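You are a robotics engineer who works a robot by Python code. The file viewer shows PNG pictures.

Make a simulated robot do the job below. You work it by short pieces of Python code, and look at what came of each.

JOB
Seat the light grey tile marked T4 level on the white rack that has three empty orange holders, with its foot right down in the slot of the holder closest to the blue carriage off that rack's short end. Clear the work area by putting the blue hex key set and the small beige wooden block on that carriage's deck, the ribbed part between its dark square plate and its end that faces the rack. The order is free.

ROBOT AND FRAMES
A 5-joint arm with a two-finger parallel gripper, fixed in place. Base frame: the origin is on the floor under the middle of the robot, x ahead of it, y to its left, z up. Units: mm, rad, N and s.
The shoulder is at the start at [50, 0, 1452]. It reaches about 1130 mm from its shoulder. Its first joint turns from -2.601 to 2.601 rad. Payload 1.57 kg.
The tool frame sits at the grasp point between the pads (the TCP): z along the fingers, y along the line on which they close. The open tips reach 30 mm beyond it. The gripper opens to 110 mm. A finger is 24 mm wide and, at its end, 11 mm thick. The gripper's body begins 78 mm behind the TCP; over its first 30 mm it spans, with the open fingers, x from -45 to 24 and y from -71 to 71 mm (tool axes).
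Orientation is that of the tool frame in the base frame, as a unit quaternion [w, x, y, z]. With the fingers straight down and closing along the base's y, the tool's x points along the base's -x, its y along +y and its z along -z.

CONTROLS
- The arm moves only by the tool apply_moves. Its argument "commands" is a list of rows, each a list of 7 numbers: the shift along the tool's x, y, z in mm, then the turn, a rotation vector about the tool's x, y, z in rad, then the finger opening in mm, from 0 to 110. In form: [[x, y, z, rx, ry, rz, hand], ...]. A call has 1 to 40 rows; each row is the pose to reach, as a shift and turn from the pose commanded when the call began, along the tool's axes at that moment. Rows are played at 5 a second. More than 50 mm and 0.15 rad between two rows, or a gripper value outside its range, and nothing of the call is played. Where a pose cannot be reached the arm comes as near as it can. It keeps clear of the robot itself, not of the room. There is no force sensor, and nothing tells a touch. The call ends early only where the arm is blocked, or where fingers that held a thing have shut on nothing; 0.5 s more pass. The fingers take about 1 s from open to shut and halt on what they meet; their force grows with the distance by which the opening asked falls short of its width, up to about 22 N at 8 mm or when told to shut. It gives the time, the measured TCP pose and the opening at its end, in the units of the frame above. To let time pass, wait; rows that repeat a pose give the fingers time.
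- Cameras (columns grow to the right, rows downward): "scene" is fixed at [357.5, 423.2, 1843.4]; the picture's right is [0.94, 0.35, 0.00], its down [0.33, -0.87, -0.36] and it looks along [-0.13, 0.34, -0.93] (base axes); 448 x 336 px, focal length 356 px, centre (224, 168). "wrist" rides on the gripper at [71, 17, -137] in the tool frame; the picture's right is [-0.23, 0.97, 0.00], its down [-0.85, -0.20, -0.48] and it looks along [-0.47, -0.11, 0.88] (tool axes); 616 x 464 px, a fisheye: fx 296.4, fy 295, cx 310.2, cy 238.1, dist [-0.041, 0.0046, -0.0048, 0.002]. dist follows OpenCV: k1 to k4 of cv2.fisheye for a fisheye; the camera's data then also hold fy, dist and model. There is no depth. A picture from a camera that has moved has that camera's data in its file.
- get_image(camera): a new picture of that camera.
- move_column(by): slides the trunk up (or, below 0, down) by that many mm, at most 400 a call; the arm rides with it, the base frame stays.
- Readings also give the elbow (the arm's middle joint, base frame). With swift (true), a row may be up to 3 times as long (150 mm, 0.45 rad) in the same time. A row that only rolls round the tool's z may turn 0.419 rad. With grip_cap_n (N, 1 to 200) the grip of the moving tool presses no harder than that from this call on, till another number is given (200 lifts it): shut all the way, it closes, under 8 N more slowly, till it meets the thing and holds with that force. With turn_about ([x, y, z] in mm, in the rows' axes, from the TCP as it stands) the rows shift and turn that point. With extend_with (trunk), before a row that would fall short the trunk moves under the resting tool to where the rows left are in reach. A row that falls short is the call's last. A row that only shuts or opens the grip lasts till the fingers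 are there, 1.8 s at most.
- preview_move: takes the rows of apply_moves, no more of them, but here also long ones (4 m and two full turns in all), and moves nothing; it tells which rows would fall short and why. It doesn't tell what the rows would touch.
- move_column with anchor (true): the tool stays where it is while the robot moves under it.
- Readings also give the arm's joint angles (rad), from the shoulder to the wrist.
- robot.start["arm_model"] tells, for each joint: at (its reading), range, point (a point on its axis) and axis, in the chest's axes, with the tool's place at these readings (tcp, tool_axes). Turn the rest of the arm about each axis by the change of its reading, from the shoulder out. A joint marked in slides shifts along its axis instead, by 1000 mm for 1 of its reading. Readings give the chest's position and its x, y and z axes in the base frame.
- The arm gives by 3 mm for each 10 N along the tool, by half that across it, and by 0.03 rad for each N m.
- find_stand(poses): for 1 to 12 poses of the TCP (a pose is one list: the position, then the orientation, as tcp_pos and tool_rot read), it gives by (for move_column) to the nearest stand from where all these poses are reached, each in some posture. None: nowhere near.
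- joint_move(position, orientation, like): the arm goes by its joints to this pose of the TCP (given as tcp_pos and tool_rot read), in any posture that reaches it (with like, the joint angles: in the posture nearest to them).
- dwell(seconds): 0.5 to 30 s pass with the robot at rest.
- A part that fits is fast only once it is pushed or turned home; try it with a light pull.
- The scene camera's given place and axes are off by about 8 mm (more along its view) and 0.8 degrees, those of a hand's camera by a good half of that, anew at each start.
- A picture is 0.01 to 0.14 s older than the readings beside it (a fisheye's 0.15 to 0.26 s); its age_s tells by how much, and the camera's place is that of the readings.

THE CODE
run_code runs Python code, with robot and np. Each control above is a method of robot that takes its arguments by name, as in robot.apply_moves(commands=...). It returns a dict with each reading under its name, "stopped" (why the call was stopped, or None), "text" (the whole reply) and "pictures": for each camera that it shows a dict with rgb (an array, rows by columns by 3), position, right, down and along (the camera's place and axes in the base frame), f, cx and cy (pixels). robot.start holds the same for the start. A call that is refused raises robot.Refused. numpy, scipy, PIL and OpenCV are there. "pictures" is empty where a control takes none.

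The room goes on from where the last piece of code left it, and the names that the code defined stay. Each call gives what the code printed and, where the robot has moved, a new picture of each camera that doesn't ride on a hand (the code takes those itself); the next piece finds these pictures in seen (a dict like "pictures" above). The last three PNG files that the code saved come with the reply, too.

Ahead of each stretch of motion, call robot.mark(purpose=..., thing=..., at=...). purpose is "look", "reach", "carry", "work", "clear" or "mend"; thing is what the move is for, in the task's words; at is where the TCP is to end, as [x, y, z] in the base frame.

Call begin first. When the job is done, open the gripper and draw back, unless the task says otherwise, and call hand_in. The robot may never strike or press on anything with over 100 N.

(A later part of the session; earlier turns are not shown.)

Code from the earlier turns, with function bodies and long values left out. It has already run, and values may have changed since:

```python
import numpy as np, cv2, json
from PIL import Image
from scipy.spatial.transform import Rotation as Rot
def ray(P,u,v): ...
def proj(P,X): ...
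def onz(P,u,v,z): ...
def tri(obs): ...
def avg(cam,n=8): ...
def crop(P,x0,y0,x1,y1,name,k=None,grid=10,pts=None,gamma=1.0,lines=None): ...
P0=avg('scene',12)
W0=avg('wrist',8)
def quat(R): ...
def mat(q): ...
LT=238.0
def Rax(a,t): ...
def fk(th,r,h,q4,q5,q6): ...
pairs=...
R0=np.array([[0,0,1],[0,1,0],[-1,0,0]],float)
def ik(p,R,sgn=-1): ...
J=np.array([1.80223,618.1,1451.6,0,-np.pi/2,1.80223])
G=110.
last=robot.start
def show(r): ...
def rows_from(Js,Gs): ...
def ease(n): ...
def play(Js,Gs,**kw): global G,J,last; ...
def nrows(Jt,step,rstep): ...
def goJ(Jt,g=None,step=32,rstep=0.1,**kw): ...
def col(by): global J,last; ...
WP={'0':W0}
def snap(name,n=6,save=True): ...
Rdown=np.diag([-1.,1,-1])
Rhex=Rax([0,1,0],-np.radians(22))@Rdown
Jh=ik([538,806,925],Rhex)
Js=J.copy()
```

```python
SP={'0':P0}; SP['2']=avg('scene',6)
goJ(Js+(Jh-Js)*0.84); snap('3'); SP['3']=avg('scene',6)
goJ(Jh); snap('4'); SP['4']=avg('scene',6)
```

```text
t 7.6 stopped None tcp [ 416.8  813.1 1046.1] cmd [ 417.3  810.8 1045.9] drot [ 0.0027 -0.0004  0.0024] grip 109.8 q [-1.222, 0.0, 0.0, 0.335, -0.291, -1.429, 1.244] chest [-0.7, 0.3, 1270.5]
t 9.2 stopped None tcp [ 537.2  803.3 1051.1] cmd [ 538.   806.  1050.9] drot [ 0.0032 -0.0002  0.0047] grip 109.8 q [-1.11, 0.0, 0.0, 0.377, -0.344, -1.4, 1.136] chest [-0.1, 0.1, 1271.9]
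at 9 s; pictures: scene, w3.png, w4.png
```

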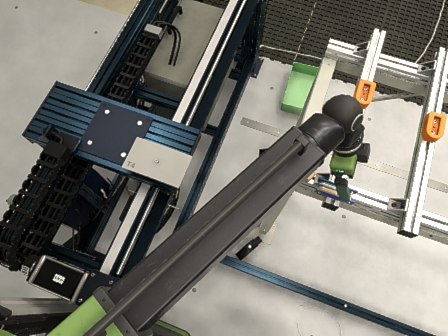

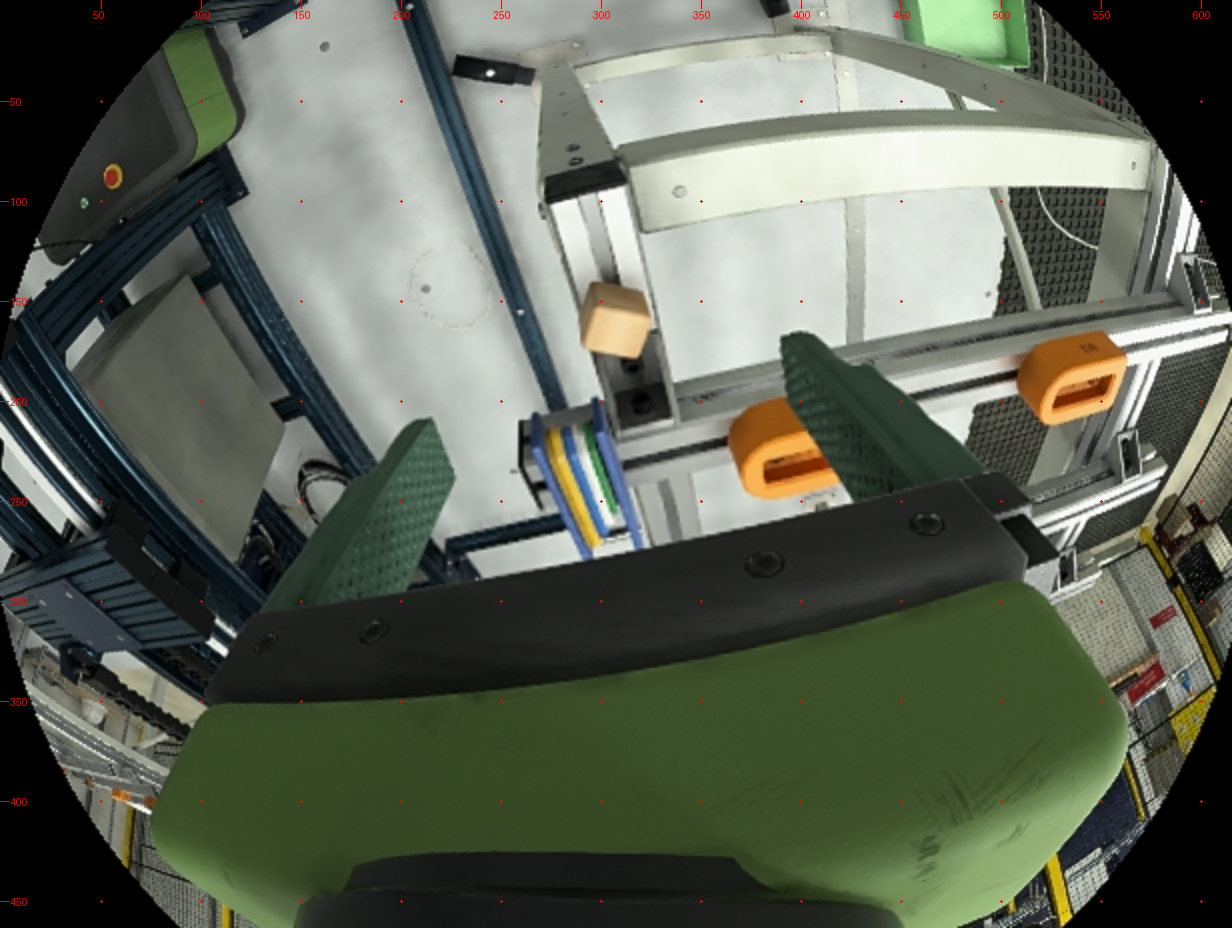

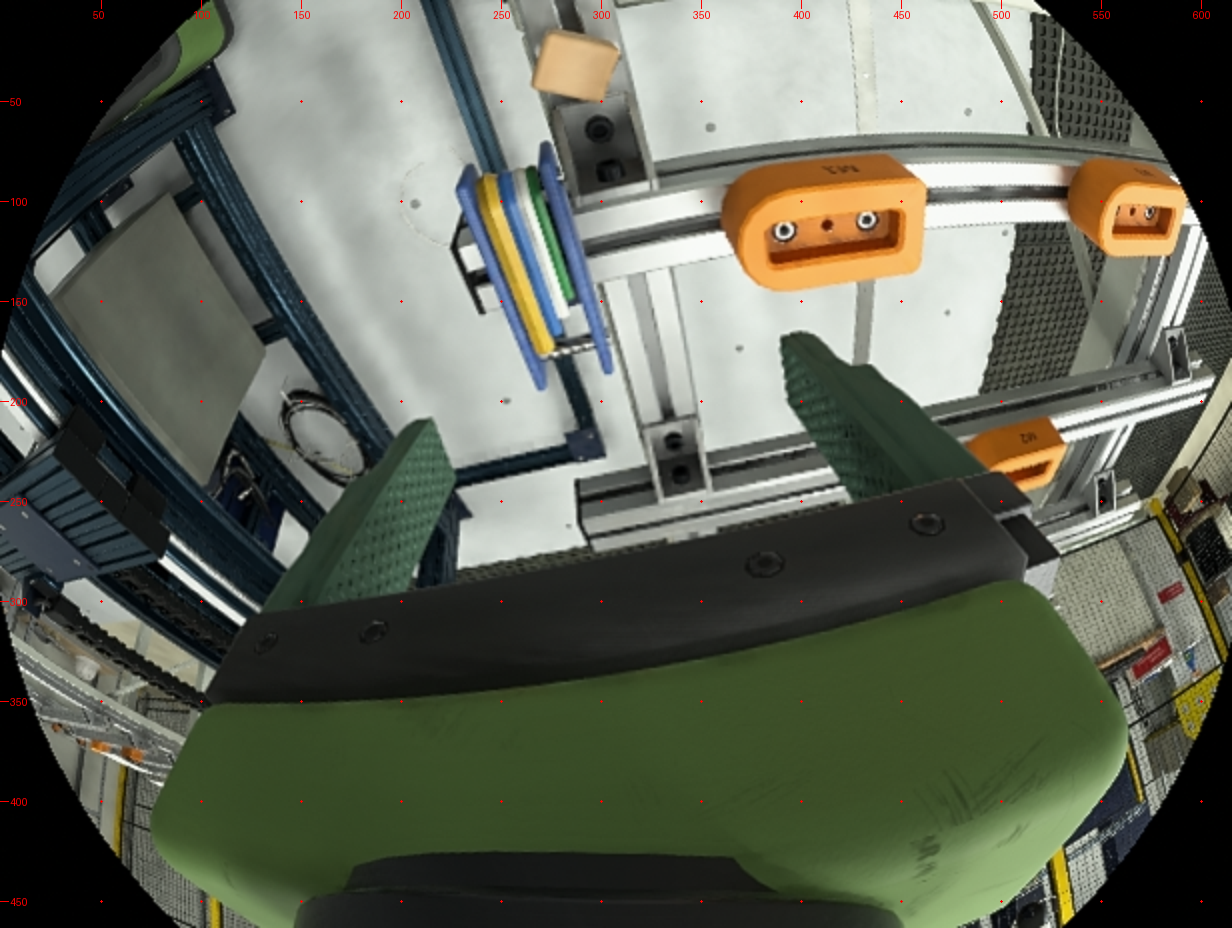

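```python
crop(WP['3'],245,70,365,290,'a.png',k=5)
crop(WP['4'],215,0,345,205,'b.png',k=5)
crop(WP['4'],345,55,475,155,'c.png')
```

```text
at 9 s; pictures: a.png, b.png, c.png
```

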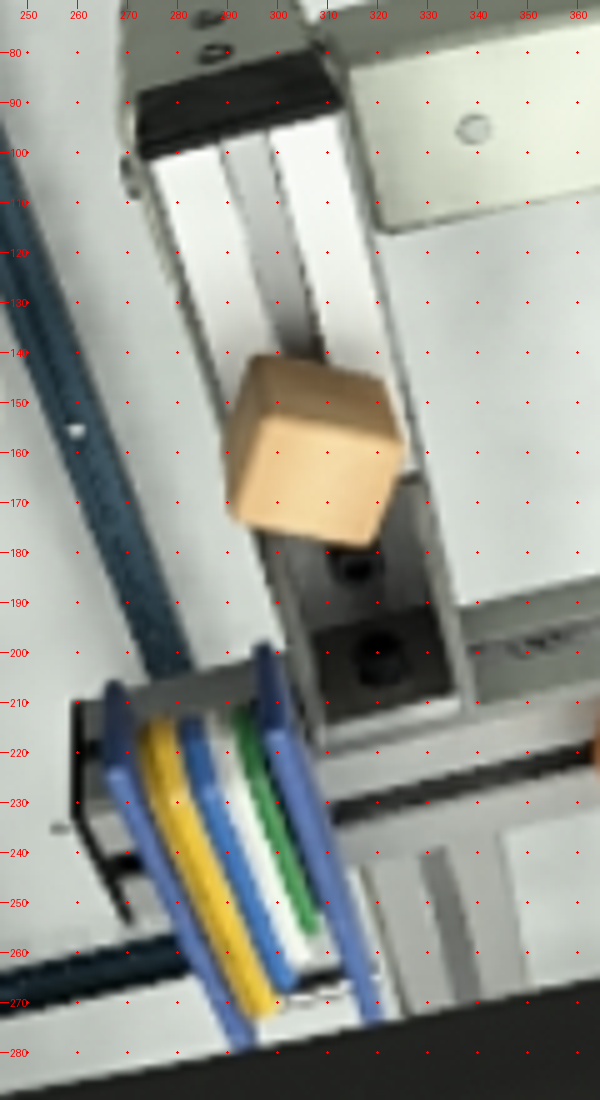

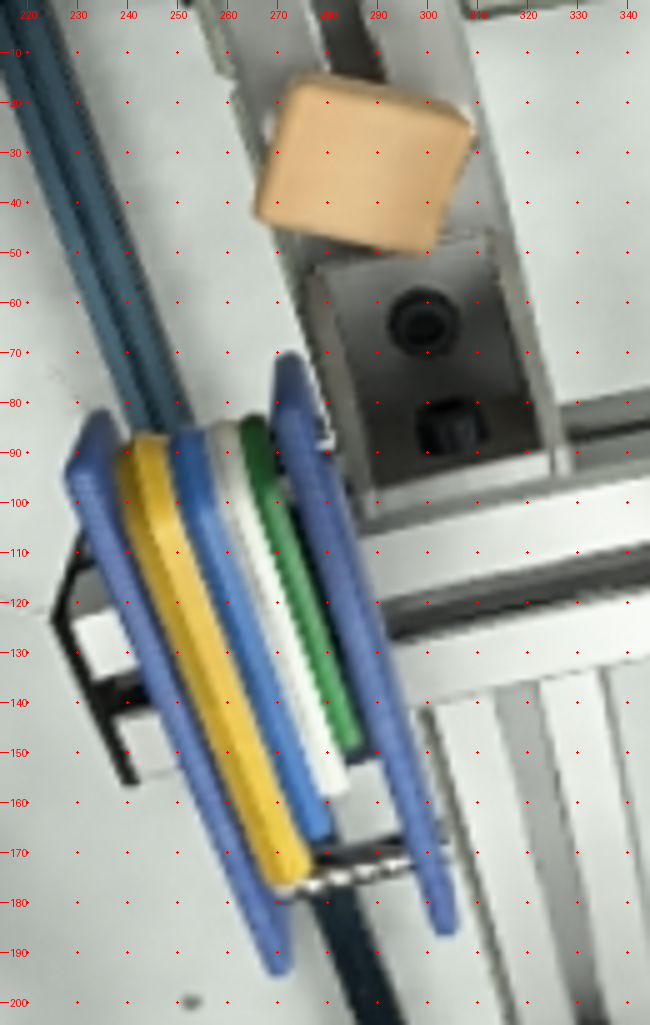

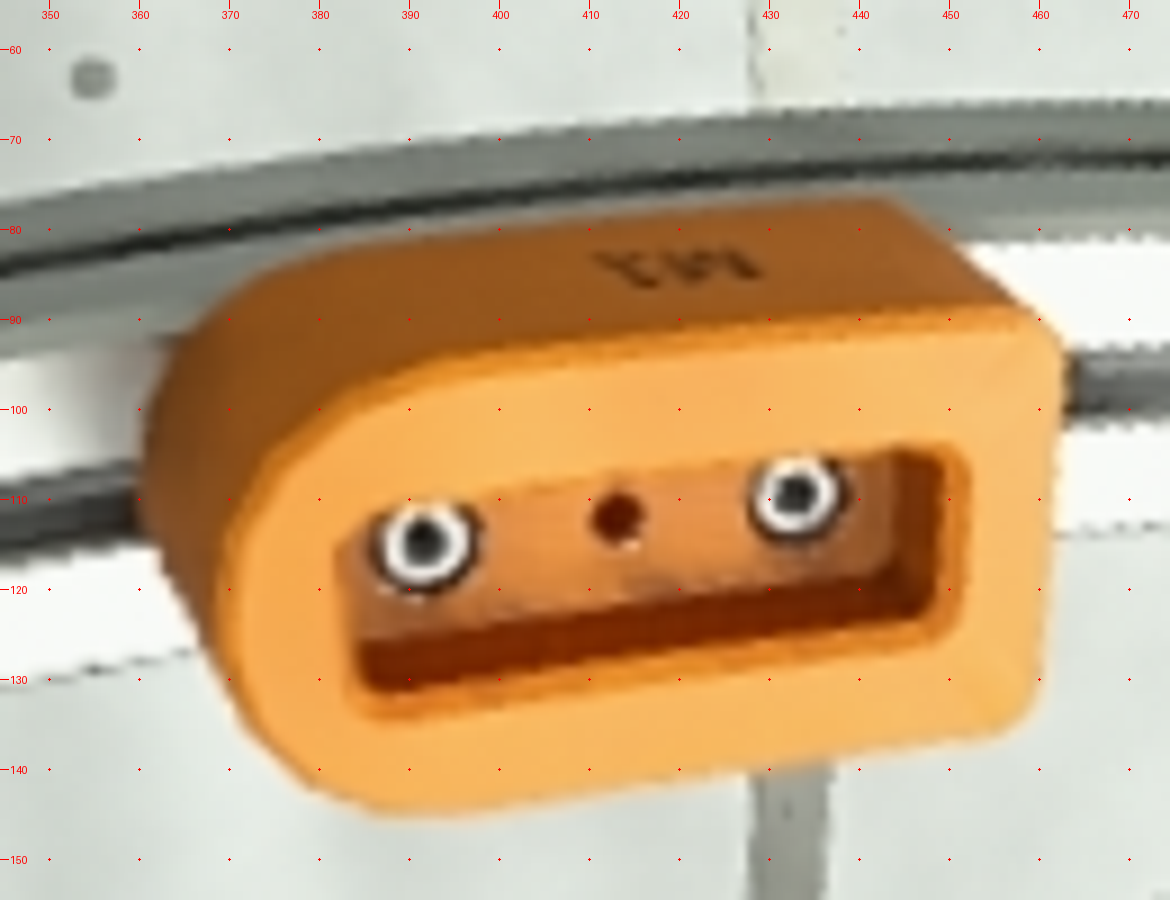

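```python
from scipy import ndimage as ndi
from scipy.optimize import least_squares
def img(c): return SP[c[1:]] if c[0]=='s' else WP[c]
def blob(c,u,v,pol,sig=1.6,rad=3):
    g=img(c)['rgb'].astype(float).mean(2); L=-pol*ndi.gaussian_laplace(g,sig)
    u0,v0=int(round(u)),int(round(v)); a0=max(1,v0-rad); b0=max(1,u0-rad); w=L[a0:v0+rad+1,b0:u0+rad+1]; i,j=np.unravel_index(w.argmax(),w.shape); i+=a0;j+=b0
    du=0.5*(L[i,j-1]-L[i,j+1])/(L[i,j-1]-2*L[i,j]+L[i,j+1]); dv=0.5*(L[i-1,j]-L[i+1,j])/(L[i-1,j]-2*L[i,j]+L[i+1,j])
    return (round(j+du,2),round(i+dv,2))
OBS={}
def addb(name,pol,d):
    for c,t in d.items():
        OBS.setdefault(name,{})[c]=blob(c,t[0],t[1],pol,*(t[2:]))
def addm(name,d): OBS.setdefault(name,{}).update(d)
addb('fA',-1,{'s0':(194,290),'2':(217.5,131.5),'3':(162,22.7)})
addb('fB',-1,{'s0':(343.7,216.3),'2':(386.5,216),'4':(354.7,63.3)})
addb('fC',-1,{'s0':(369,119),'2':(490,191),'3':(493.5,146.5),'4':(483.5,55.5)})
addb('fD',-1,{'s0':(271.5,88),'2':(490,81)})
addb('fE',-1,{'2':(262,247),'3':(212.5,144),'4':(207,101.5)})
addb('fF',-1,{'3':(256.5,235),'4':(253,200)})
addb('w1',1,{'s0':(345.5,305.3,1.2),'2':(305.5,260,1.2),'3':(260,155.7,1.2)})
addb('w2',1,{'s0':(249.5,246.3),'3':(244.5,36),'0':(352.7,201),'1':(358,216.5)})
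addb('w3',1,{'s0':(273,150.3),'2':(424,119.5)})
addb('pl1',1,{'s0':(122.9,154.1,2),'0':(368.2,114.1,3),'1':(395.5,126,4)})
addb('pl2',1,{'s0':(139.1,122.4,2),'0':(428.1,105.5,3),'1':(475.5,116,3.5)})
addb('pl3',1,{'s0':(106.5,111.2,2),'0':(416.3,46.2,3),'1':(461,32,3.5)})
addb('pl4',1,{'s0':(89.4,142.2,2),'0':(354,52.8,3),'1':(375.5,35.5,4)})
addb('ms1',1,{'s0':(92,274,2),'0':(202.5,186.5,2.2),'1':(169,222.5,2.4),'2':(59,144.5,2)})
addb('ms2',1,{'s0':(80,299.5,2),'0':(174.5,195.3,2.2),'1':(137,232.3,2.2),'2':(38,161.5,2)})
addb('ms3',1,{'s0':(98.3,307.8,2),'0':(184,218.3,2.2),'1':(150.5,260,2.2),'2':(50,188.5,2)})
addb('ms4',1,{'s0':(110.3,281.7,2),'2':(71.5,174,2)})
addb('gbtn',1,{'0':(178,221.7,2),'2':(100.5,197,2),'3':(41.5,101,2)})
addb('rs1',-1,{'s0':(296,161.6),'3':(339.3,95.4,2.8)})
addb('rs2',-1,{'s0':(328.3,64),'3':(566,82.3),'2':(554,251),'0':(554.8,277.5,1.2)})
addm('tscrew',{'s0':(156.1,160.7),'2':(271.2,79.8)})
addm('tA',{'s0':(121.2,166.2),'0':(348.2,131.2),'1':(367.8,151),'2':(202.5,20.5)})
addm('tB',{'s0':(136.3,136.1),'0':(406.7,120.8),'1':(449.3,138.7)})
addm('tC',{'s0':(191.7,155.9),'2':(338.2,144.3)})
addm('tD',{'s0':(178.2,187.8),'0':(366,224.5),'2':(250.5,167)})
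addm('hs1',{'s0':(345.7,157.9),'4':(391.6,114.7)})
addm('hs2',{'s0':(349.0,145.9),'4':(432.9,109.3)})
addm('hh',{'s0':(347.4,151.8),'4':(413,111.9)})
addm('b1',{'3':(297.5,153),'4':(273.5,16.5),'s0':(302.3,173.6)})
addm('b2',{'3':(325.3,157.5),'4':(309.5,25),'s0':(309.5,167.3)})
addm('b3',{'3':(319,179),'4':(300,51),'s0':(315.3,173.5)})
addm('b4',{'3':(291,173.7),'4':(265,43)})
addm('bolt1',{'3':(315.6,182),'4':(299.2,64.5)})
addm('beamc1',{'3':(258.8,232.5),'4':(224.7,123.3)})
addm('beamc2',{'3':(270,254.5),'4':(239.5,156.8)})
def montage(names=None,name='m.png'):
    tiles=[]
    for n,d in OBS.items():
        if names and n not in names: continue
        for c,(u,v) in d.items():
            M=np.array([[5,0,50-5*u],[0,5,50-5*v]],float); t=cv2.warpAffine(img(c)['rgb'],M,(100,100),flags=cv2.INTER_CUBIC)
            cv2.circle(t,(50,50),1,(255,0,255),-1); cv2.putText(t,n+':'+c,(1,10),0,0.35,(255,0,0)); tiles.append(t)
    while len(tiles)%12: tiles.append(np.zeros((100,100,3),np.uint8))
    Image.fromarray(np.vstack([np.hstack(tiles[i:i+12]) for i in range(0,len(tiles),12)])).save(name)
montage()
def camRt(P): 
    R=np.stack([P['right'],P['down'],P['along']],1); U,_,Vt=np.linalg.svd(R); return U@Vt,np.array(P['position'],float)
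for k,P in WP.items():
    R,t=camRt(P); print(k,(P['R'].T@(t-P['tcp'])).round(1),Rot.from_matrix(P['R'].T@R).as_rotvec().round(4))
print(last['tool_rot'])
```

```text
0 [  73.6   16.1 -137.2] [-0.3562 -0.4478  1.7582]
1 [  72.2   15.3 -138.9] [-0.3557 -0.4491  1.7585]
2 [  72.1   16.6 -135.7] [-0.3564 -0.4479  1.7576]
3 [  72.5   15.2 -137.3] [-0.354  -0.4504  1.7587]
4 [  72.2   17.5 -138.8] [-0.3563 -0.4479  1.7572]
[0.191, -0.002, 0.982, 0.002]
at 9 s; pictures: m.png
```

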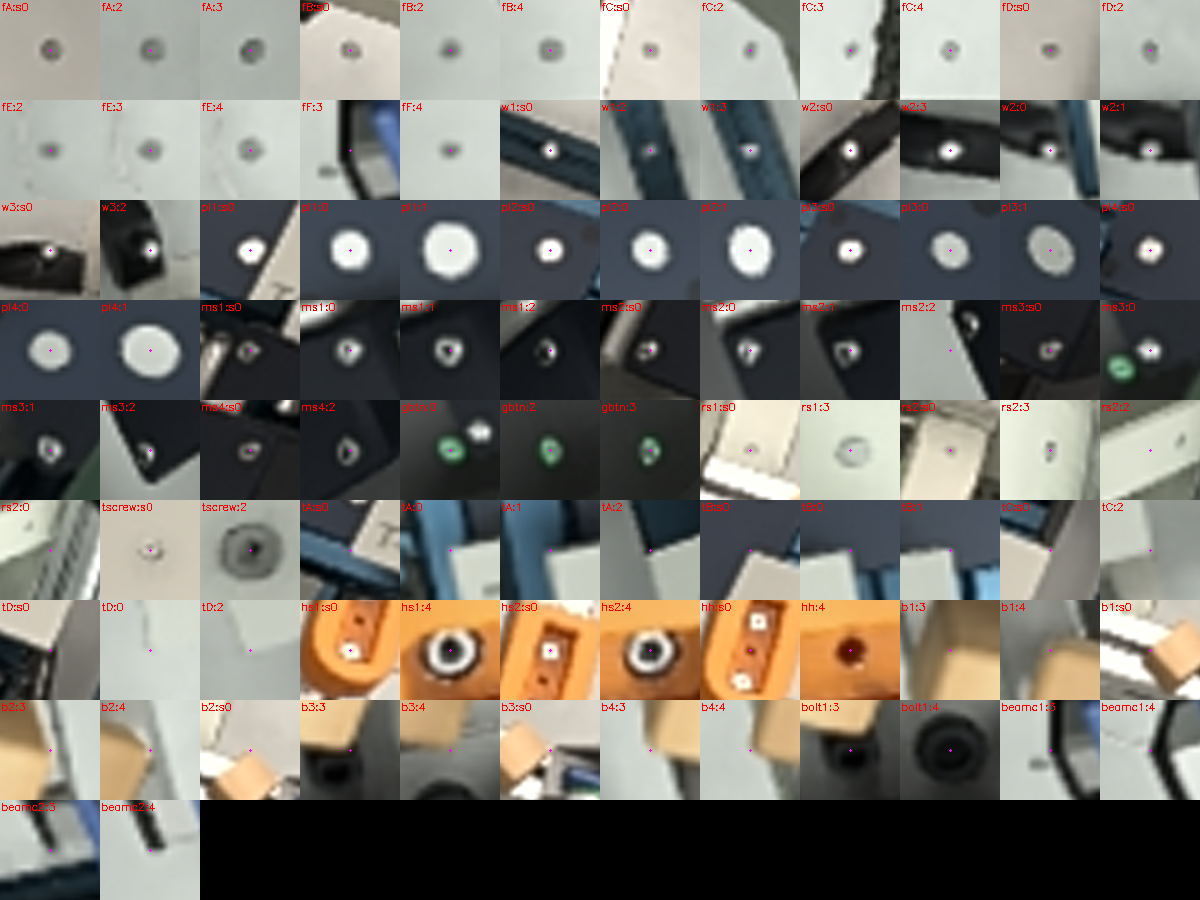

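```python
OBS['fF']['3']=blob('3',256.3,235,-1,1.2,1)
OBS['ms2']['2']=(37.8,161.6); OBS['ms3']['2']=(49.7,188.2); OBS['ms1']['2']=(58.7,144.6)
u,v=OBS['rs2']['2']; OBS['rs2']['2']=blob('2',u+6,v-2,-1,1.2,1)
u,v=OBS['rs2']['0']; OBS['rs2']['0']=blob('0',u-4,v-4.6,-1,1.0,1)
MT=np.array([72.5,16.1,-137.6]); MR=Rot.from_rotvec([-0.3557,-0.4486,1.758]).as_matrix()
def mkcam(P,R,t):
    Q=dict(P); Q['position']=t; Q['right'],Q['down'],Q['along']=R[:,0],R[:,1],R[:,2]; return Q
def corr(P,x):
    R,t=camRt(P); return mkcam(P,R@Rot.from_rotvec(x[3:6]).as_matrix(),t+R@x[:3])
ZEQ=[['pl1','pl2','pl3','pl4'],['tA','tB','tC','tD'],['ms1','ms2','ms3','ms4'],['hs1','hs2'],['b1','b2','b3','b4'],['rs1','rs2']]
SIG={}
TOOLOBS=[((0,-55,30),(221.5,224)),((0,55,30),(392,185))]
def BA(verbose=True):
    global CAM,PTS,XS,XW
    cams=sorted({c for d in OBS.values() for c in d if c[0]!='s'}); names=[n for n in OBS if len(OBS[n])>1]
    X0=[tri([(img(c),*uv) for c,uv in OBS[n].items()])[0] for n in names]
    nc=len(cams)
    def unpack(x):
        C={'s0':corr(SP['0'],x[:6])}
        for i,c in enumerate(cams): C[c]=corr(corr(WP[c],x[6:12]),x[12+6*i:18+6*i])
        return C,dict(zip(names,x[12+6*nc:].reshape(-1,3)))
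    byc={c:[n for n in names if c in OBS[n]] for c in cams+['s0']}
    def res(x):
        C,Pn=unpack(x); r=[x[:3]/[6,6,10],x[3:6]/0.012,x[6:9]/[3,3,5],x[9:12]/0.008]
        for i in range(nc): r+= [x[12+6*i:15+6*i]/0.8,x[15+6*i:18+6*i]/0.002]
        for c,ns in byc.items():
            r.append(((proj(C[c],np.array([Pn[n] for n in ns]))-np.array([OBS[n][c] for n in ns]))/np.array([SIG.get(n,0.35) for n in ns])[:,None]).ravel())
        r.append([Pn[n][2]/2 for n in names if n[0]=='f' and len(n)==2])
        for g in ZEQ:
            z=np.array([Pn[n][2] for n in g]); r.append((z-z.mean())/0.5)
        T=corr(mkcam(W0,MR,MT),x[6:12])
        for X,uv in TOOLOBS: r.append((proj(T,X)-uv)/TS)
        return np.concatenate(r)
    x0=np.concatenate([np.zeros(12+6*nc),np.ravel(X0)])
    sc=np.ones_like(x0)
    for i in range(2+nc): sc[6*i+3:6*i+6]=0.002
    s=least_squares(res,x0,loss='soft_l1',f_scale=2,x_scale=sc,max_nfev=40)
    CAM,PTS=unpack(s.x); XS,XW=s.x[:6],s.x[6:12]
    print('cost',s.cost,'scene',XS.round(4),'wrist',XW.round(4))
    for i,c in enumerate(cams): print(c,s.x[12+6*i:18+6*i].round(4))
    T=corr(mkcam(W0,MR,MT),XW); print('mount',T['position'].round(1),[(proj(T,X)-uv).round(1) for X,uv in TOOLOBS])
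    if verbose:
        for n in names: print(n,PTS[n].round(1),{c:float(np.linalg.norm(proj(CAM[c],PTS[n])-uv).round(1)) for c,uv in OBS[n].items()})
np.set_printoptions(suppress=True,linewidth=160)
for n in ['b1','b2','b3','b4','beamc1','beamc2','bolt1']: SIG[n]=0.8
TS=100; BA()
TS=1.5; BA()
```

```text
cost 434.3602235520712 scene [ -2.6091  -1.8108 -10.5592  -0.0138  -0.0023  -0.0018] wrist [ 0.1547  0.9288  0.0474 -0.0011  0.001   0.0082]
0 [ 0.2097  0.3689  0.4437 -0.0014  0.0002  0.0006]
1 [ 0.6527  0.1742 -0.0702 -0.0012  0.0015  0.0007]
2 [-1.7717 -0.8185 -0.5451  0.0004 -0.0022 -0.0004]
3 [ 0.4015  0.0458  0.0957  0.0018  0.0019 -0.0028]
4 [-0.0157  0.2169  0.0631  0.0003 -0.0013  0.002 ]
mount [  71.6   16.1 -138. ] [array([7.6, 6.7]), array([4.8, 8.8])]
fA [195.5 413.6   0.1] {'s0': 0.1, '2': 0.1, '3': 0.1}
fB [ 795.6 1032.7   -0.1] {'s0': 0.1, '2': 0.1, '4': 0.1}
fC [ 797.4 1652.2    0.2] {'s0': 0.5, '2': 0.4, '3': 57.8, '4': 0.3}
fD [ 195.3 1650.8   -0.2] {'s0': 0.1, '2': 0.1}
fE [794.8 413.6  -0.1] {'2': 0.0, '3': 0.1, '4': 0.1}
fF [1391.9  411.2   -0.1] {'3': 0.3, '4': 0.3}
w1 [897.1 602.1  46.8] {'s0': 0.1, '2': 0.3, '3': 0.1}
w2 [381.4 700.7  57.8] {'s0': 0.1, '3': 0.2, '0': 0.1, '1': 0.2}
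w3 [ 332.3 1237.5   62.8] {'s0': 0.3, '2': 0.2}
pl1 [-99.6 714.6 809.4] {'s0': 0.2, '0': 0.1, '1': 0.0}
pl2 [-99.6 835.1 809.3] {'s0': 0.1, '0': 0.1, '1': 0.1}
pl3 [-219.9  835.   809.3] {'s0': 0.1, '0': 0.1, '1': 0.1}
pl4 [-220.1  714.7  809.3] {'s0': 0.1, '0': 0.0, '1': 0.1}
ms1 [-31.4 351.6 769.3] {'s0': 0.4, '0': 0.0, '1': 0.2, '2': 0.2}
ms2 [-31.4 277.1 769.1] {'s0': 0.3, '0': 0.1, '1': 0.3, '2': 0.2}
ms3 [ 27.6 275.7 769.3] {'s0': 0.1, '0': 0.0, '1': 0.2, '2': 0.2}
ms4 [ 28.1 352.1 769.1] {'s0': 0.2, '2': 0.2}
gbtn [202.2 -58.9 263.8] {'0': 0.1, '2': 0.2, '3': 0.1}
rs1 [419.9 867.1 843.4] {'s0': 0.1, '3': 0.0}
rs2 [ 420.  1248.   843.4] {'s0': 0.4, '3': 0.3, '2': 0.3, '0': 0.2}
tscrew [ 17.7 723.7 836.3] {'s0': 0.2, '2': 0.1}
tA [-78.2 670.2 828.5] {'s0': 0.3, '0': 0.3, '1': 0.3, '2': 0.1}
tB [-77.7 779.6 828.7] {'s0': 0.4, '0': 0.4, '1': 0.5}
tC [113.  778.4 828.7] {'s0': 0.4, '2': 0.2}
tD [113.  670.1 828.3] {'s0': 0.4, '0': 0.4, '2': 0.3}
hs1 [539.  883.5 941.3] {'s0': 0.0, '4': 0.0}
hs2 [539.  921.9 941.3] {'s0': 0.1, '4': 0.0}
hh [538.9 902.7 941.7] {'s0': 0.0, '4': 0.0}
b1 [441.9 810.  913.1] {'3': 0.4, '4': 0.4, 's0': 0.4}
b2 [455.6 834.6 912.9] {'3': 1.1, '4': 0.7, 's0': 0.2}
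b3 [477.2 822.8 913.1] {'3': 0.5, '4': 0.3, 's0': 0.4}
b4 [462.7 798.  913.1] {'3': 0.4, '4': 0.3}
bolt1 [494.7 818.9 893. ] {'3': 0.3, '4': 0.2}
beamc1 [519.  745.7 924.2] {'3': 0.2, '4': 0.2}
beamc2 [555.8 746.3 926.1] {'3': 0.4, '4': 0.3}
cost 436.4606447241194 scene [  0.6515  -1.8889 -10.7083  -0.0135   0.0015  -0.003 ] wrist [ 3.6705  4.872   3.5393 -0.0039  0.003   0.0094]
0 [ 0.0927  0.2119  0.3544 -0.0011 -0.      0.0004]
1 [ 0.8042  0.3066 -0.0868 -0.0013  0.0015  0.0007]
2 [-1.7445 -0.8535 -0.5277  0.0006 -0.0022 -0.0006]
3 [ 0.3949  0.0243  0.1616  0.0019  0.0019 -0.0026]
4 [-0.0386  0.2137  0.0794  0.0001 -0.0014  0.0023]
mount [  65.8   18.3 -136.8] [array([ 0.4, -0.1]), array([0.1, 0.7])]
fA [205.1 417.9   0.1] {'s0': 0.1, '2': 0.1, '3': 0.1}
fB [ 806.3 1037.5    0. ] {'s0': 0.1, '2': 0.0, '4': 0.1}
fC [ 808.6 1659.2    0.2] {'s0': 0.5, '2': 0.4, '3': 57.8, '4': 0.3}
fD [ 205.  1656.3   -0.2] {'s0': 0.2, '2': 0.1}
fE [805.3 417.4  -0.1] {'2': 0.0, '3': 0.1, '4': 0.1}
fF [1405.   414.3   -0.1] {'3': 0.3, '4': 0.3}
w1 [907.1 606.2  48.2] {'s0': 0.1, '2': 0.3, '3': 0.1}
w2 [390.9 704.8  58.5] {'s0': 0.2, '3': 0.2, '0': 0.1, '1': 0.2}
w3 [ 342.1 1242.6   62.1] {'s0': 0.3, '2': 0.2}
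pl1 [-92.5 717.5 808.8] {'s0': 0.2, '0': 0.1, '1': 0.0}
pl2 [-92.4 838.  808.7] {'s0': 0.1, '0': 0.1, '1': 0.1}
pl3 [-212.7  837.8  808.7] {'s0': 0.1, '0': 0.1, '1': 0.1}
pl4 [-212.8  717.5  808.7] {'s0': 0.2, '0': 0.0, '1': 0.1}
ms1 [-24.2 354.8 768.4] {'s0': 0.4, '0': 0.0, '1': 0.2, '2': 0.2}
ms2 [-24.2 280.3 768.2] {'s0': 0.3, '0': 0.1, '1': 0.3, '2': 0.2}
ms3 [ 34.7 278.8 768.5] {'s0': 0.1, '0': 0.0, '1': 0.3, '2': 0.2}
ms4 [ 35.2 355.2 768.3] {'s0': 0.2, '2': 0.2}
gbtn [211.1 -55.4 262.4] {'0': 0.1, '2': 0.1, '3': 0.1}
rs1 [426.7 869.8 845. ] {'s0': 0.1, '3': 0.0}
rs2 [ 426.9 1251.1  845. ] {'s0': 0.4, '3': 0.3, '2': 0.3, '0': 0.2}
tscrew [ 24.6 726.5 836. ] {'s0': 0.2, '2': 0.1}
tA [-71.1 673.1 828.2] {'s0': 0.3, '0': 0.3, '1': 0.3, '2': 0.1}
tB [-70.6 782.4 828.4] {'s0': 0.4, '0': 0.4, '1': 0.4}
tC [120.  781.3 828.5] {'s0': 0.5, '2': 0.2}
tD [119.9 673.  828.1] {'s0': 0.4, '0': 0.3, '2': 0.3}
hs1 [545.4 886.1 943. ] {'s0': 0.0, '4': 0.0}
hs2 [545.4 924.5 943.1] {'s0': 0.1, '4': 0.0}
hh [545.4 905.3 943.5] {'s0': 0.0, '4': 0.0}
b1 [448.5 812.6 914.4] {'3': 0.4, '4': 0.4, 's0': 0.4}
b2 [462.2 837.2 914.2] {'3': 1.1, '4': 0.8, 's0': 0.2}
b3 [483.8 825.4 914.4] {'3': 0.5, '4': 0.3, 's0': 0.4}
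b4 [469.3 800.7 914.4] {'3': 0.4, '4': 0.3}
bolt1 [501.4 821.7 894.4] {'3': 0.3, '4': 0.2}
beamc1 [525.6 748.4 925.6] {'3': 0.2, '4': 0.2}
beamc2 [562.4 749.  927.6] {'3': 0.4, '4': 0.3}
at 9 s; pictures: none, as the robot has not moved
```

```python
del OBS['fC']['3']; BA(False)
def T(d): return tri([(CAM[c],*uv) for c,uv in d.items()])
print('near top',T({'3':(267.5,224),'4':(230,94)}),'near bot',T({'3':(267.5,206.5),'4':(235,82)}))
print('far top',T({'3':(299,215.5),'4':(272.5,82)}),'far bot',T({'3':(297.5,199),'4':(272.5,71)}))
print('ends',T({'4':(270,194),'s0':(354.5,202)}),T({'4':(303.5,186),'s0':(357,191.5)}))
def finger_lines(C,p,R,g):
    L=[]
    for s in (1,-1):
        q=[(12,s*g/2,-50),(12,s*g/2,30),(-12,s*g/2,30),(-12,s*g/2,-50)]
        L.append([proj(C,p+R@np.array(a)) for a in q])
        q=[(12,s*g/2,30),(12,s*(g/2+11),30),(-12,s*(g/2+11),30),(-12,s*g/2,30)]
        L.append([proj(C,p+R@np.array(a)) for a in q])
    return L
crop(SP['0'],0,75,90,175,'a.png',lines=finger_lines(CAM['s0'],*fk(*WP['0']['J']),110),gamma=0.7)
crop(SP['4'],310,150,380,215,'b.png',lines=finger_lines(CAM['s0'],*fk(*WP['4']['J']),110),gamma=0.7)
TC=corr(mkcam(W0,MR,MT),XW)
crop(WP['2'],120,150,500,330,'c.png',grid=20,gamma=0.7,lines=finger_lines(TC,np.zeros(3),np.eye(3),110))
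```

```text
cost 24.585812887702478 scene [  1.8917  -2.3362 -10.6661  -0.0137   0.0003  -0.0028] wrist [ 3.6404  5.0295  3.0484 -0.0035  0.003   0.0092]
0 [ 0.0593  0.2732  0.3484 -0.0011  0.0001  0.0006]
1 [ 0.8367  0.3005 -0.0865 -0.0011  0.0015  0.0007]
2 [-1.4088 -0.8177 -0.3272  0.001  -0.0026 -0.0008]
3 [ 0.1759 -0.0503 -0.1151  0.0008  0.0019 -0.0009]
4 [ 0.0478  0.2742  0.1191  0.0004 -0.0013  0.0007]
mount [  66.    18.3 -137.3] [array([ 0.7, -0.2]), array([-0.1,  0.7])]
near top (array([491.2, 769.5, 954.2]), [[0.1, -0.1], [-0.2, 0.1]]) near bot (array([490.6, 770.1, 929.4]), [[0.3, -0.1], [-0.4, 0.1]])
far top (array([492.6, 800.1, 951.7]), [[0.5, -0.2], [-0.7, 0.2]]) far bot (array([490.7, 800.7, 929.6]), [[0.1, -0.0], [-0.2, 0.0]])
ends (array([594.7, 768.2, 952.5]), [[0.0, 0.0], [-0.0, 0.0]]) (array([594.8, 799.2, 951.8]), [[-0.4, -0.3], [0.1, -0.1]])
at 9 s; pictures: a.png, b.png, c.png
```

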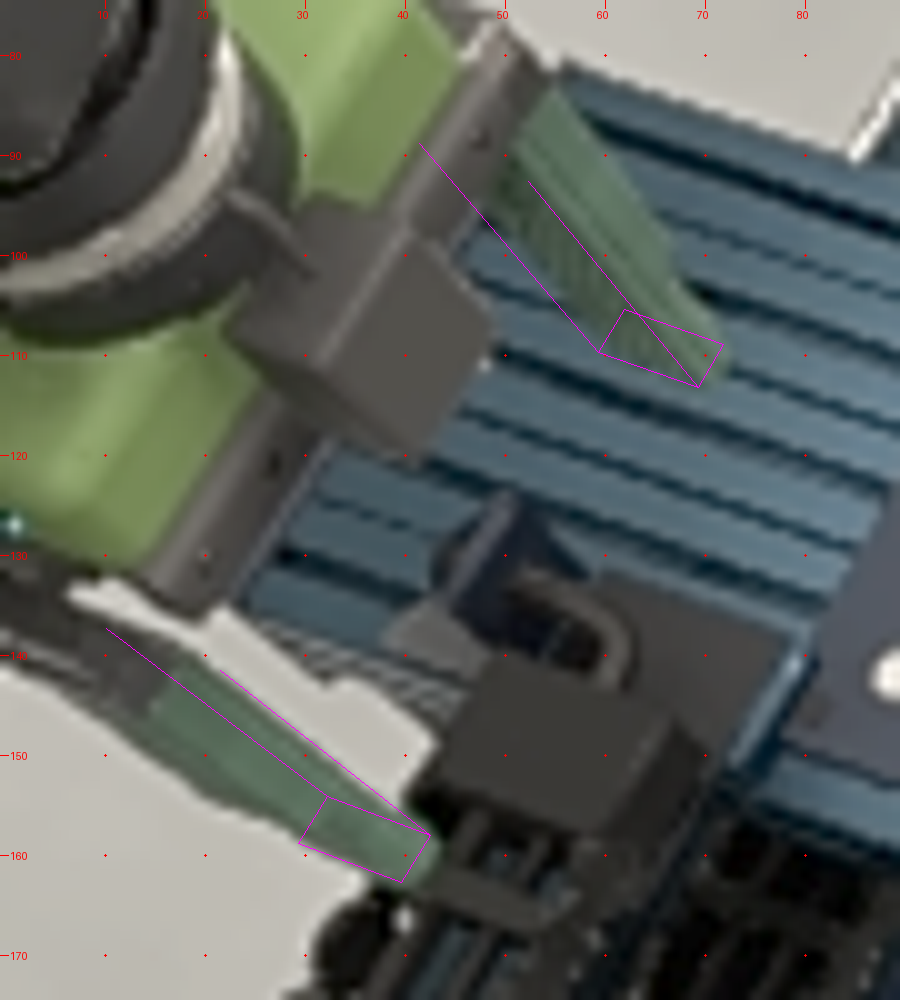

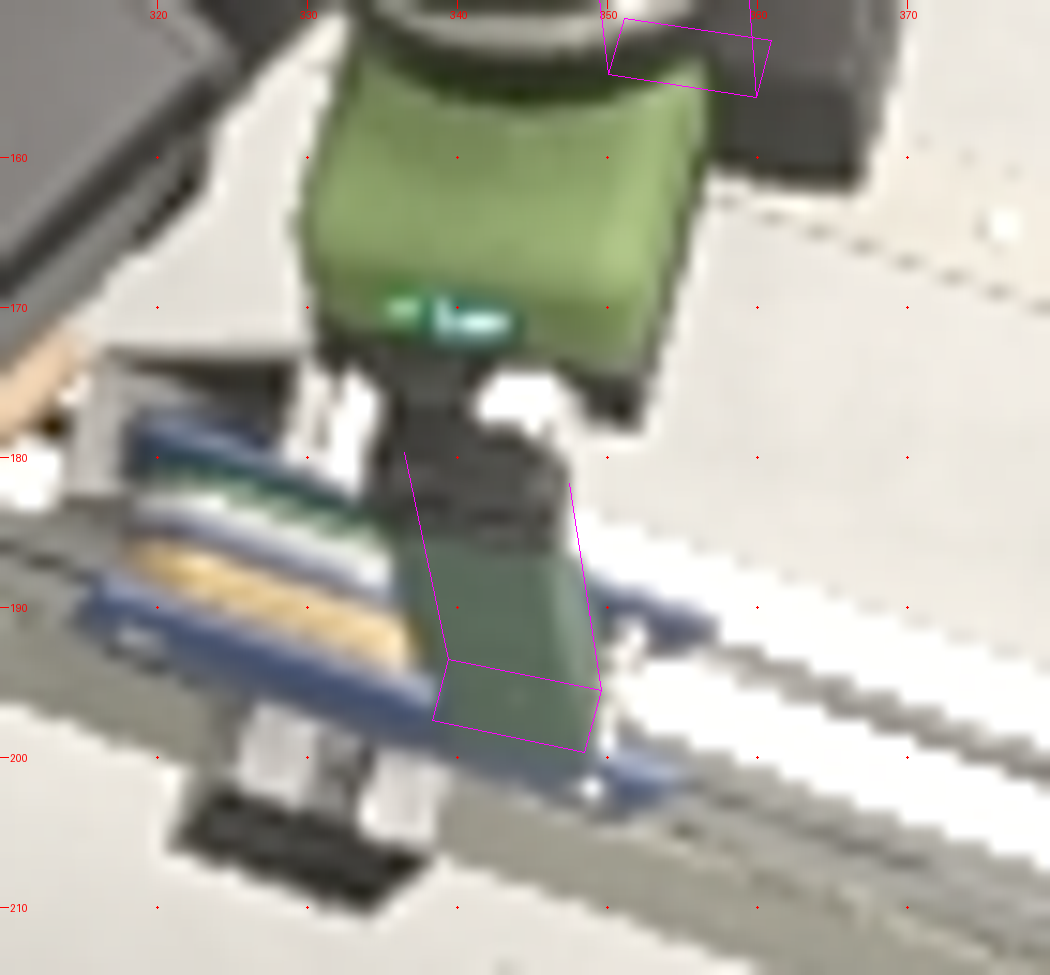

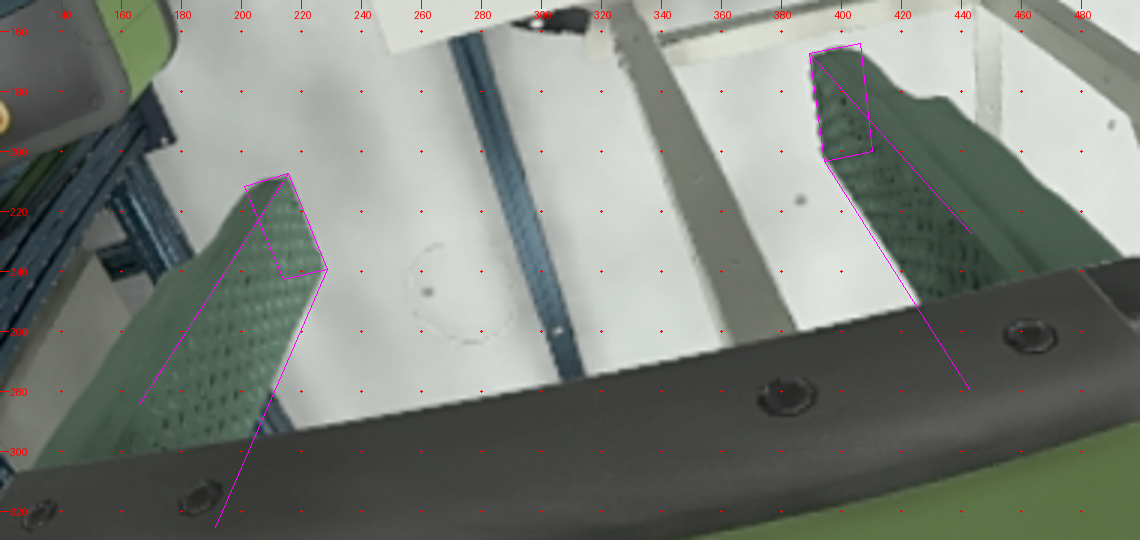

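```python
crop(WP['2'],290,0,430,160,'a.png',gamma=0.7)
crop(WP['1'],340,110,520,270,'b.png',gamma=0.7)
```

```text
at 9 s; pictures: a.png, b.png
```

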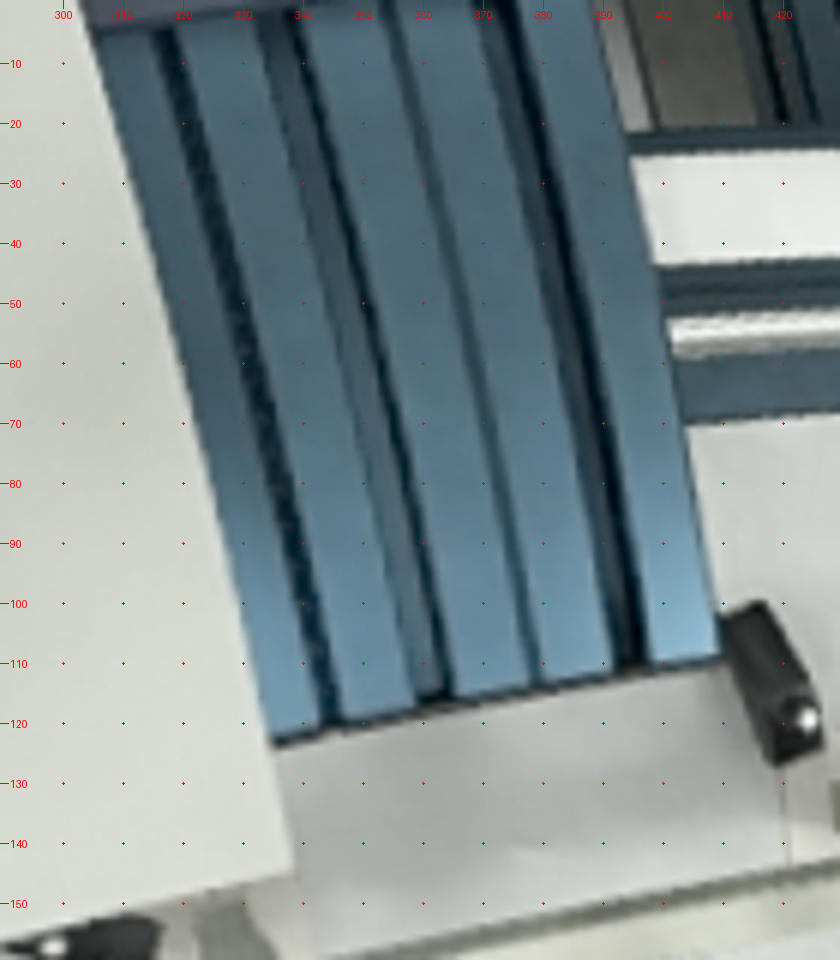

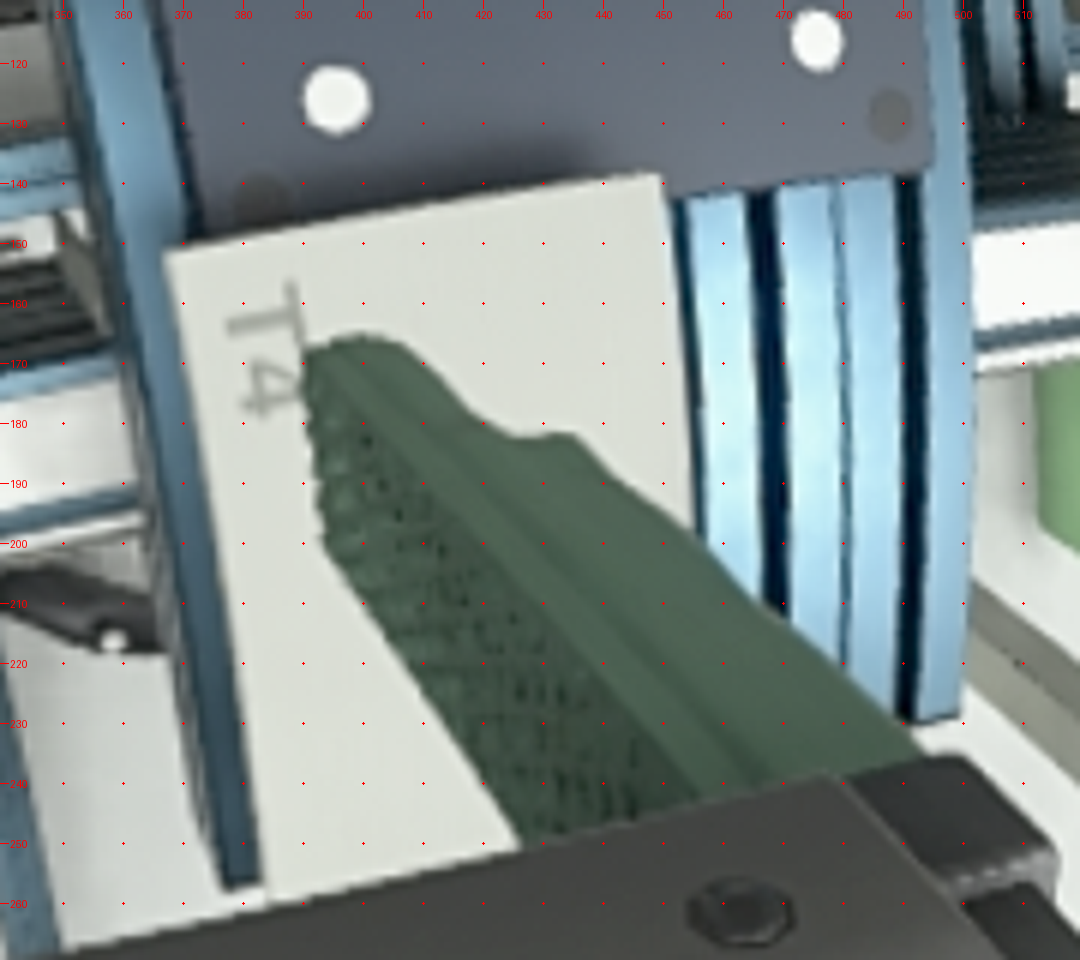

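```python
print('far corner',T({'0':(456.3,191.3),'1':(499,228.3),'2':(410,108.2),'s0':(199.2,129)}))
print('rib corner',T({'0':(449.7,191.5),'1':(492.3,229.2),'2':(398,110.3),'s0':(197.3,133.7)}))
print('near corner',T({'0':(359,211),'1':(377,257.5)}))
print('plate corner',T({'0':(444.8,120.6),'1':(494.7,138.2),'s0':(152.5,118.7)}))
for p in [(410,108.2),(398,110.3),(392,111),(380.2,113),(378,113.3),(365,115),(359,116),(346.5,119),(343,120),(335,122),(377,2),(370,2),(339,2),(332.5,3)]:
    print(p,onz(CAM['2'],*p,801).round(1))
print(onz(CAM['1'],377,257.5,801))
```

```text
far corner (array([ 99.1, 887.7, 801.8]), [[0.1, -0.4], [0.6, 0.1], [-0.4, 0.4], [-0.0, 0.3]])
rib corner (array([ 98.8, 872. , 799.5]), [[0.1, 0.1], [-0.5, 0.3], [0.1, -0.6], [0.0, -0.1]])
near corner (array([100.9, 666.3, 798.5]), [[0.1, -0.1], [-0.2, 0.1]])
plate corner (array([-58.4, 868.3, 809.4]), [[-0.7, 0.3], [-0.4, -0.1], [0.1, -0.7]])
(410, 108.2) [ 98.8 888.5 801. ]
(398, 110.3) [ 99.2 871.2 801. ]
(392, 111) [ 98.8 862.8 801. ]
(380.2, 113) [ 98.8 846.4 801. ]
(378, 113.3) [ 98.7 843.4 801. ]
(365, 115) [ 97.8 826.1 801. ]
(359, 116) [ 97.6 818.2 801. ]
(346.5, 119) [ 98.2 801.7 801. ]
(343, 120) [ 98.5 797.1 801. ]
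(335, 122) [ 98.9 786.7 801. ]
(377, 2) [-50.1 872.7 801. ]
(370, 2) [-50.8 863.9 801. ]
(339, 2) [-55.3 826.3 801. ]
(332.5, 3) [-55.2 818.4 801. ]
[ 99.09106855 666.32946504 801.        ]
at 9 s; pictures: none, as the robot has not moved
```

```python
Rhex=Rax([0,0,1],np.radians(-0.6))@Rax([0,1,0],-np.radians(13))@Rdown
Jg=ik([538,784.5,964],Rhex); print(Jg)
robot.mark(purpose='reach',thing='blue hex key set',at=[538,784.5,964])
goJ(Jg,66,step=12,rstep=0.04)
col(Jg[2]-J[2]); P=snap('5')
C=corr(P,XW); CAM['5']=C
pts=[[491.2,769.5,954.2],[490.6,770.1,929.4],[492.6,800.1,951.7],[490.7,800.7,929.6],[594.7,768.2,952.5],[594.8,799.2,951.8]]+[PTS[n] for n in ('b1','b2','b3','b4','beamc1','beamc2','hs1','hs2','bolt1')]
crop(P,130,0,616,330,'w5.png',grid=20,pts=proj(C,np.array(pts)))
```

```text
[   1.06572491  897.0687127  1195.90007542   -0.20047125   -1.46381279    1.08696668]
t 10.3 stopped None tcp [ 538.9  785.  1040.8] cmd [ 538.   784.5 1039.7] drot [ 0.0009 -0.0037  0.0025] grip 65.5 q [-1.066, 0.0, 0.0, 0.375, -0.202, -1.459, 1.086] chest [-0.1, 0.1, 1271.5]
t 11.7 stopped None tcp [537.2 784.5 962.9] cmd [538.  784.5 964. ] drot [ 0.0009 -0.0037  0.0025] grip 65.5 q [-1.066, 0.0, 0.0, 0.375, -0.202, -1.461, 1.086] chest [-0.3, 0.2, 1195.6]
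at 12 s; pictures: scene, w5.png
```

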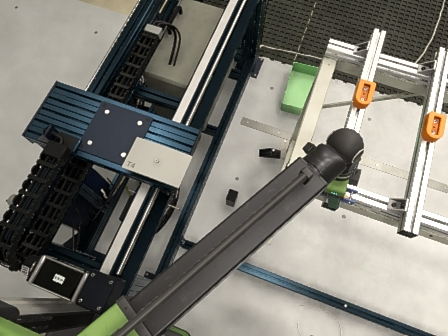

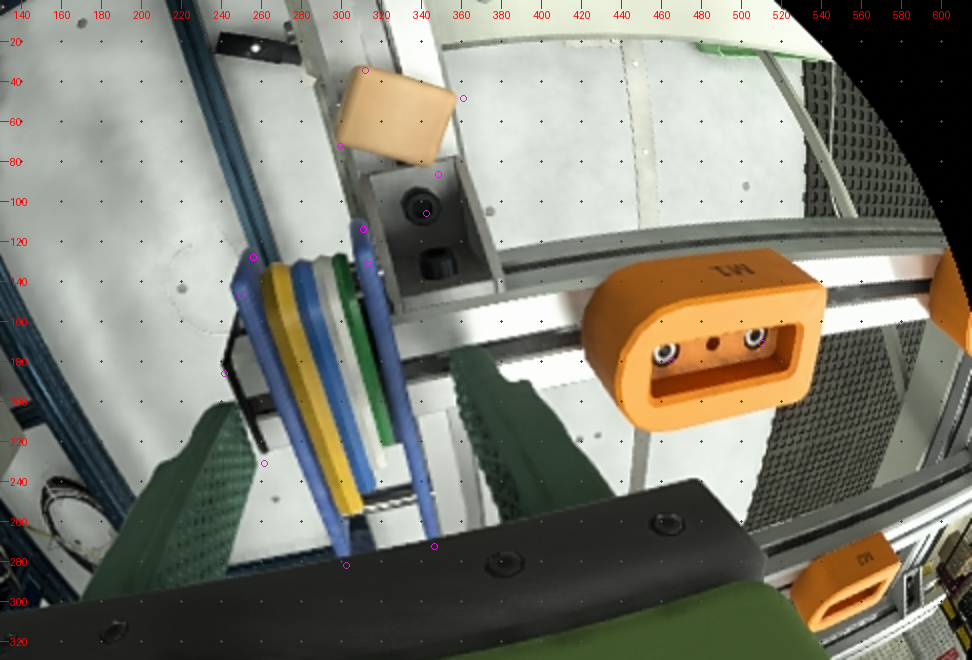

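```python
def grip(g,**kw): return play([J.copy()],[g],**kw)
grip(0)
robot.mark(purpose='carry',thing='blue hex key set',at=[3,860,837])
col(35); P=snap('6')
```

```text
t 12.4 stopped None tcp [537.2 784.5 963.3] cmd [538.  784.5 964. ] drot [ 0.0009 -0.0037  0.0025] grip 35.6 q [-1.066, 0.0, 0.0, 0.375, -0.204, -1.461, 1.086] chest [-0.2, 0.1, 1195.8]
t 13.5 stopped None tcp [537.  784.9 999.8] cmd [538.  784.5 999. ] drot [ 0.0009 -0.0037  0.0025] grip 35.6 q [-1.066, 0.0, 0.0, 0.375, -0.202, -1.461, 1.086] chest [0.6, -0.1, 1231.4]
at 14 s; pictures: scene, w6.png
```

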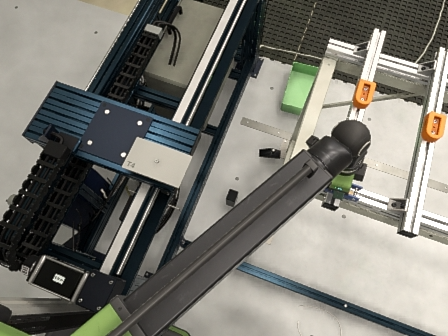

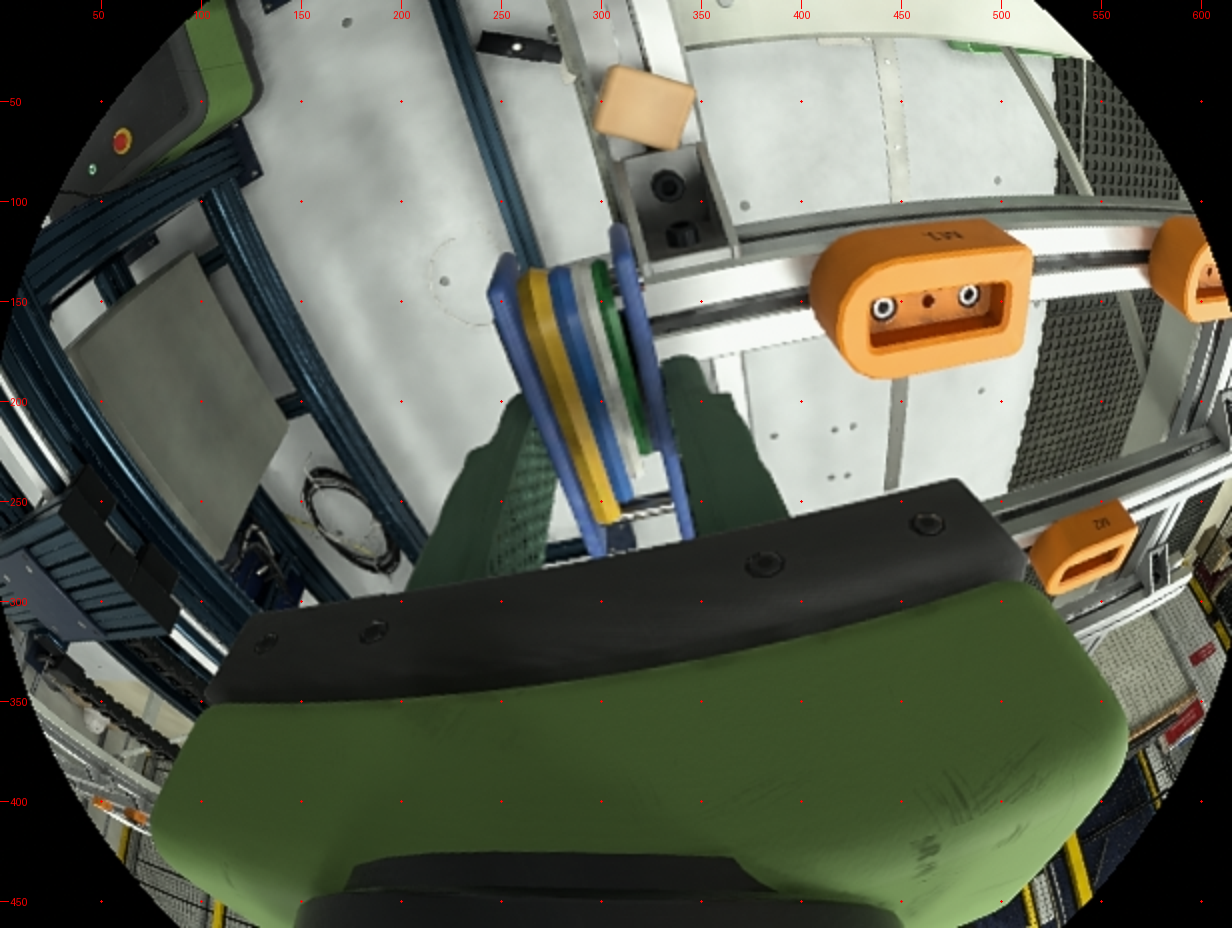

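```python
Jp=ik([3,860,837],Rhex); print(Jp)
goJ(Jp,step=30); P=snap('7')
def auto(c,names,cam=None):
    C=cam or corr(WP[c],XW)
    for n,(pol,size) in names.items():
        uv=proj(C,PTS[n]); d=np.linalg.norm(PTS[n]-C['position']); sig=max(1.2,size/d*296/1.41)
        if 6<uv[0]<610 and 6<uv[1]<458: OBS[n][c]=blob(c,*uv,pol,sig,4)
for c in '56':
    auto(c,{'fA':(-1,10),'fB':(-1,10),'fC':(-1,10),'fE':(-1,10),'w2':(1,8),'hs1':(-1,1.8),'hs2':(-1,1.8),'hh':(-1,2.5)})
crop(WP['5'],280,15,390,160,'a.png'); crop(WP['6'],280,15,390,160,'b.png')
```

```text
[   1.68755317  866.45979522 1068.90007542   -0.22512047   -1.59934331    1.69479803]
PREVIEW would fall short: row 19 (row 19: the arm would meet the robot's body; short by 13.0 mm and 0.0 rad; no clear posture reaches the last pose from here; it does with the tool turned by [0.175, 0.175, 0.035] rad about the base axes; with extend_with the robot looks for a place from which the rows are in reach)
at 14 s; pictures: scene, w7.png, a.png, b.png
```

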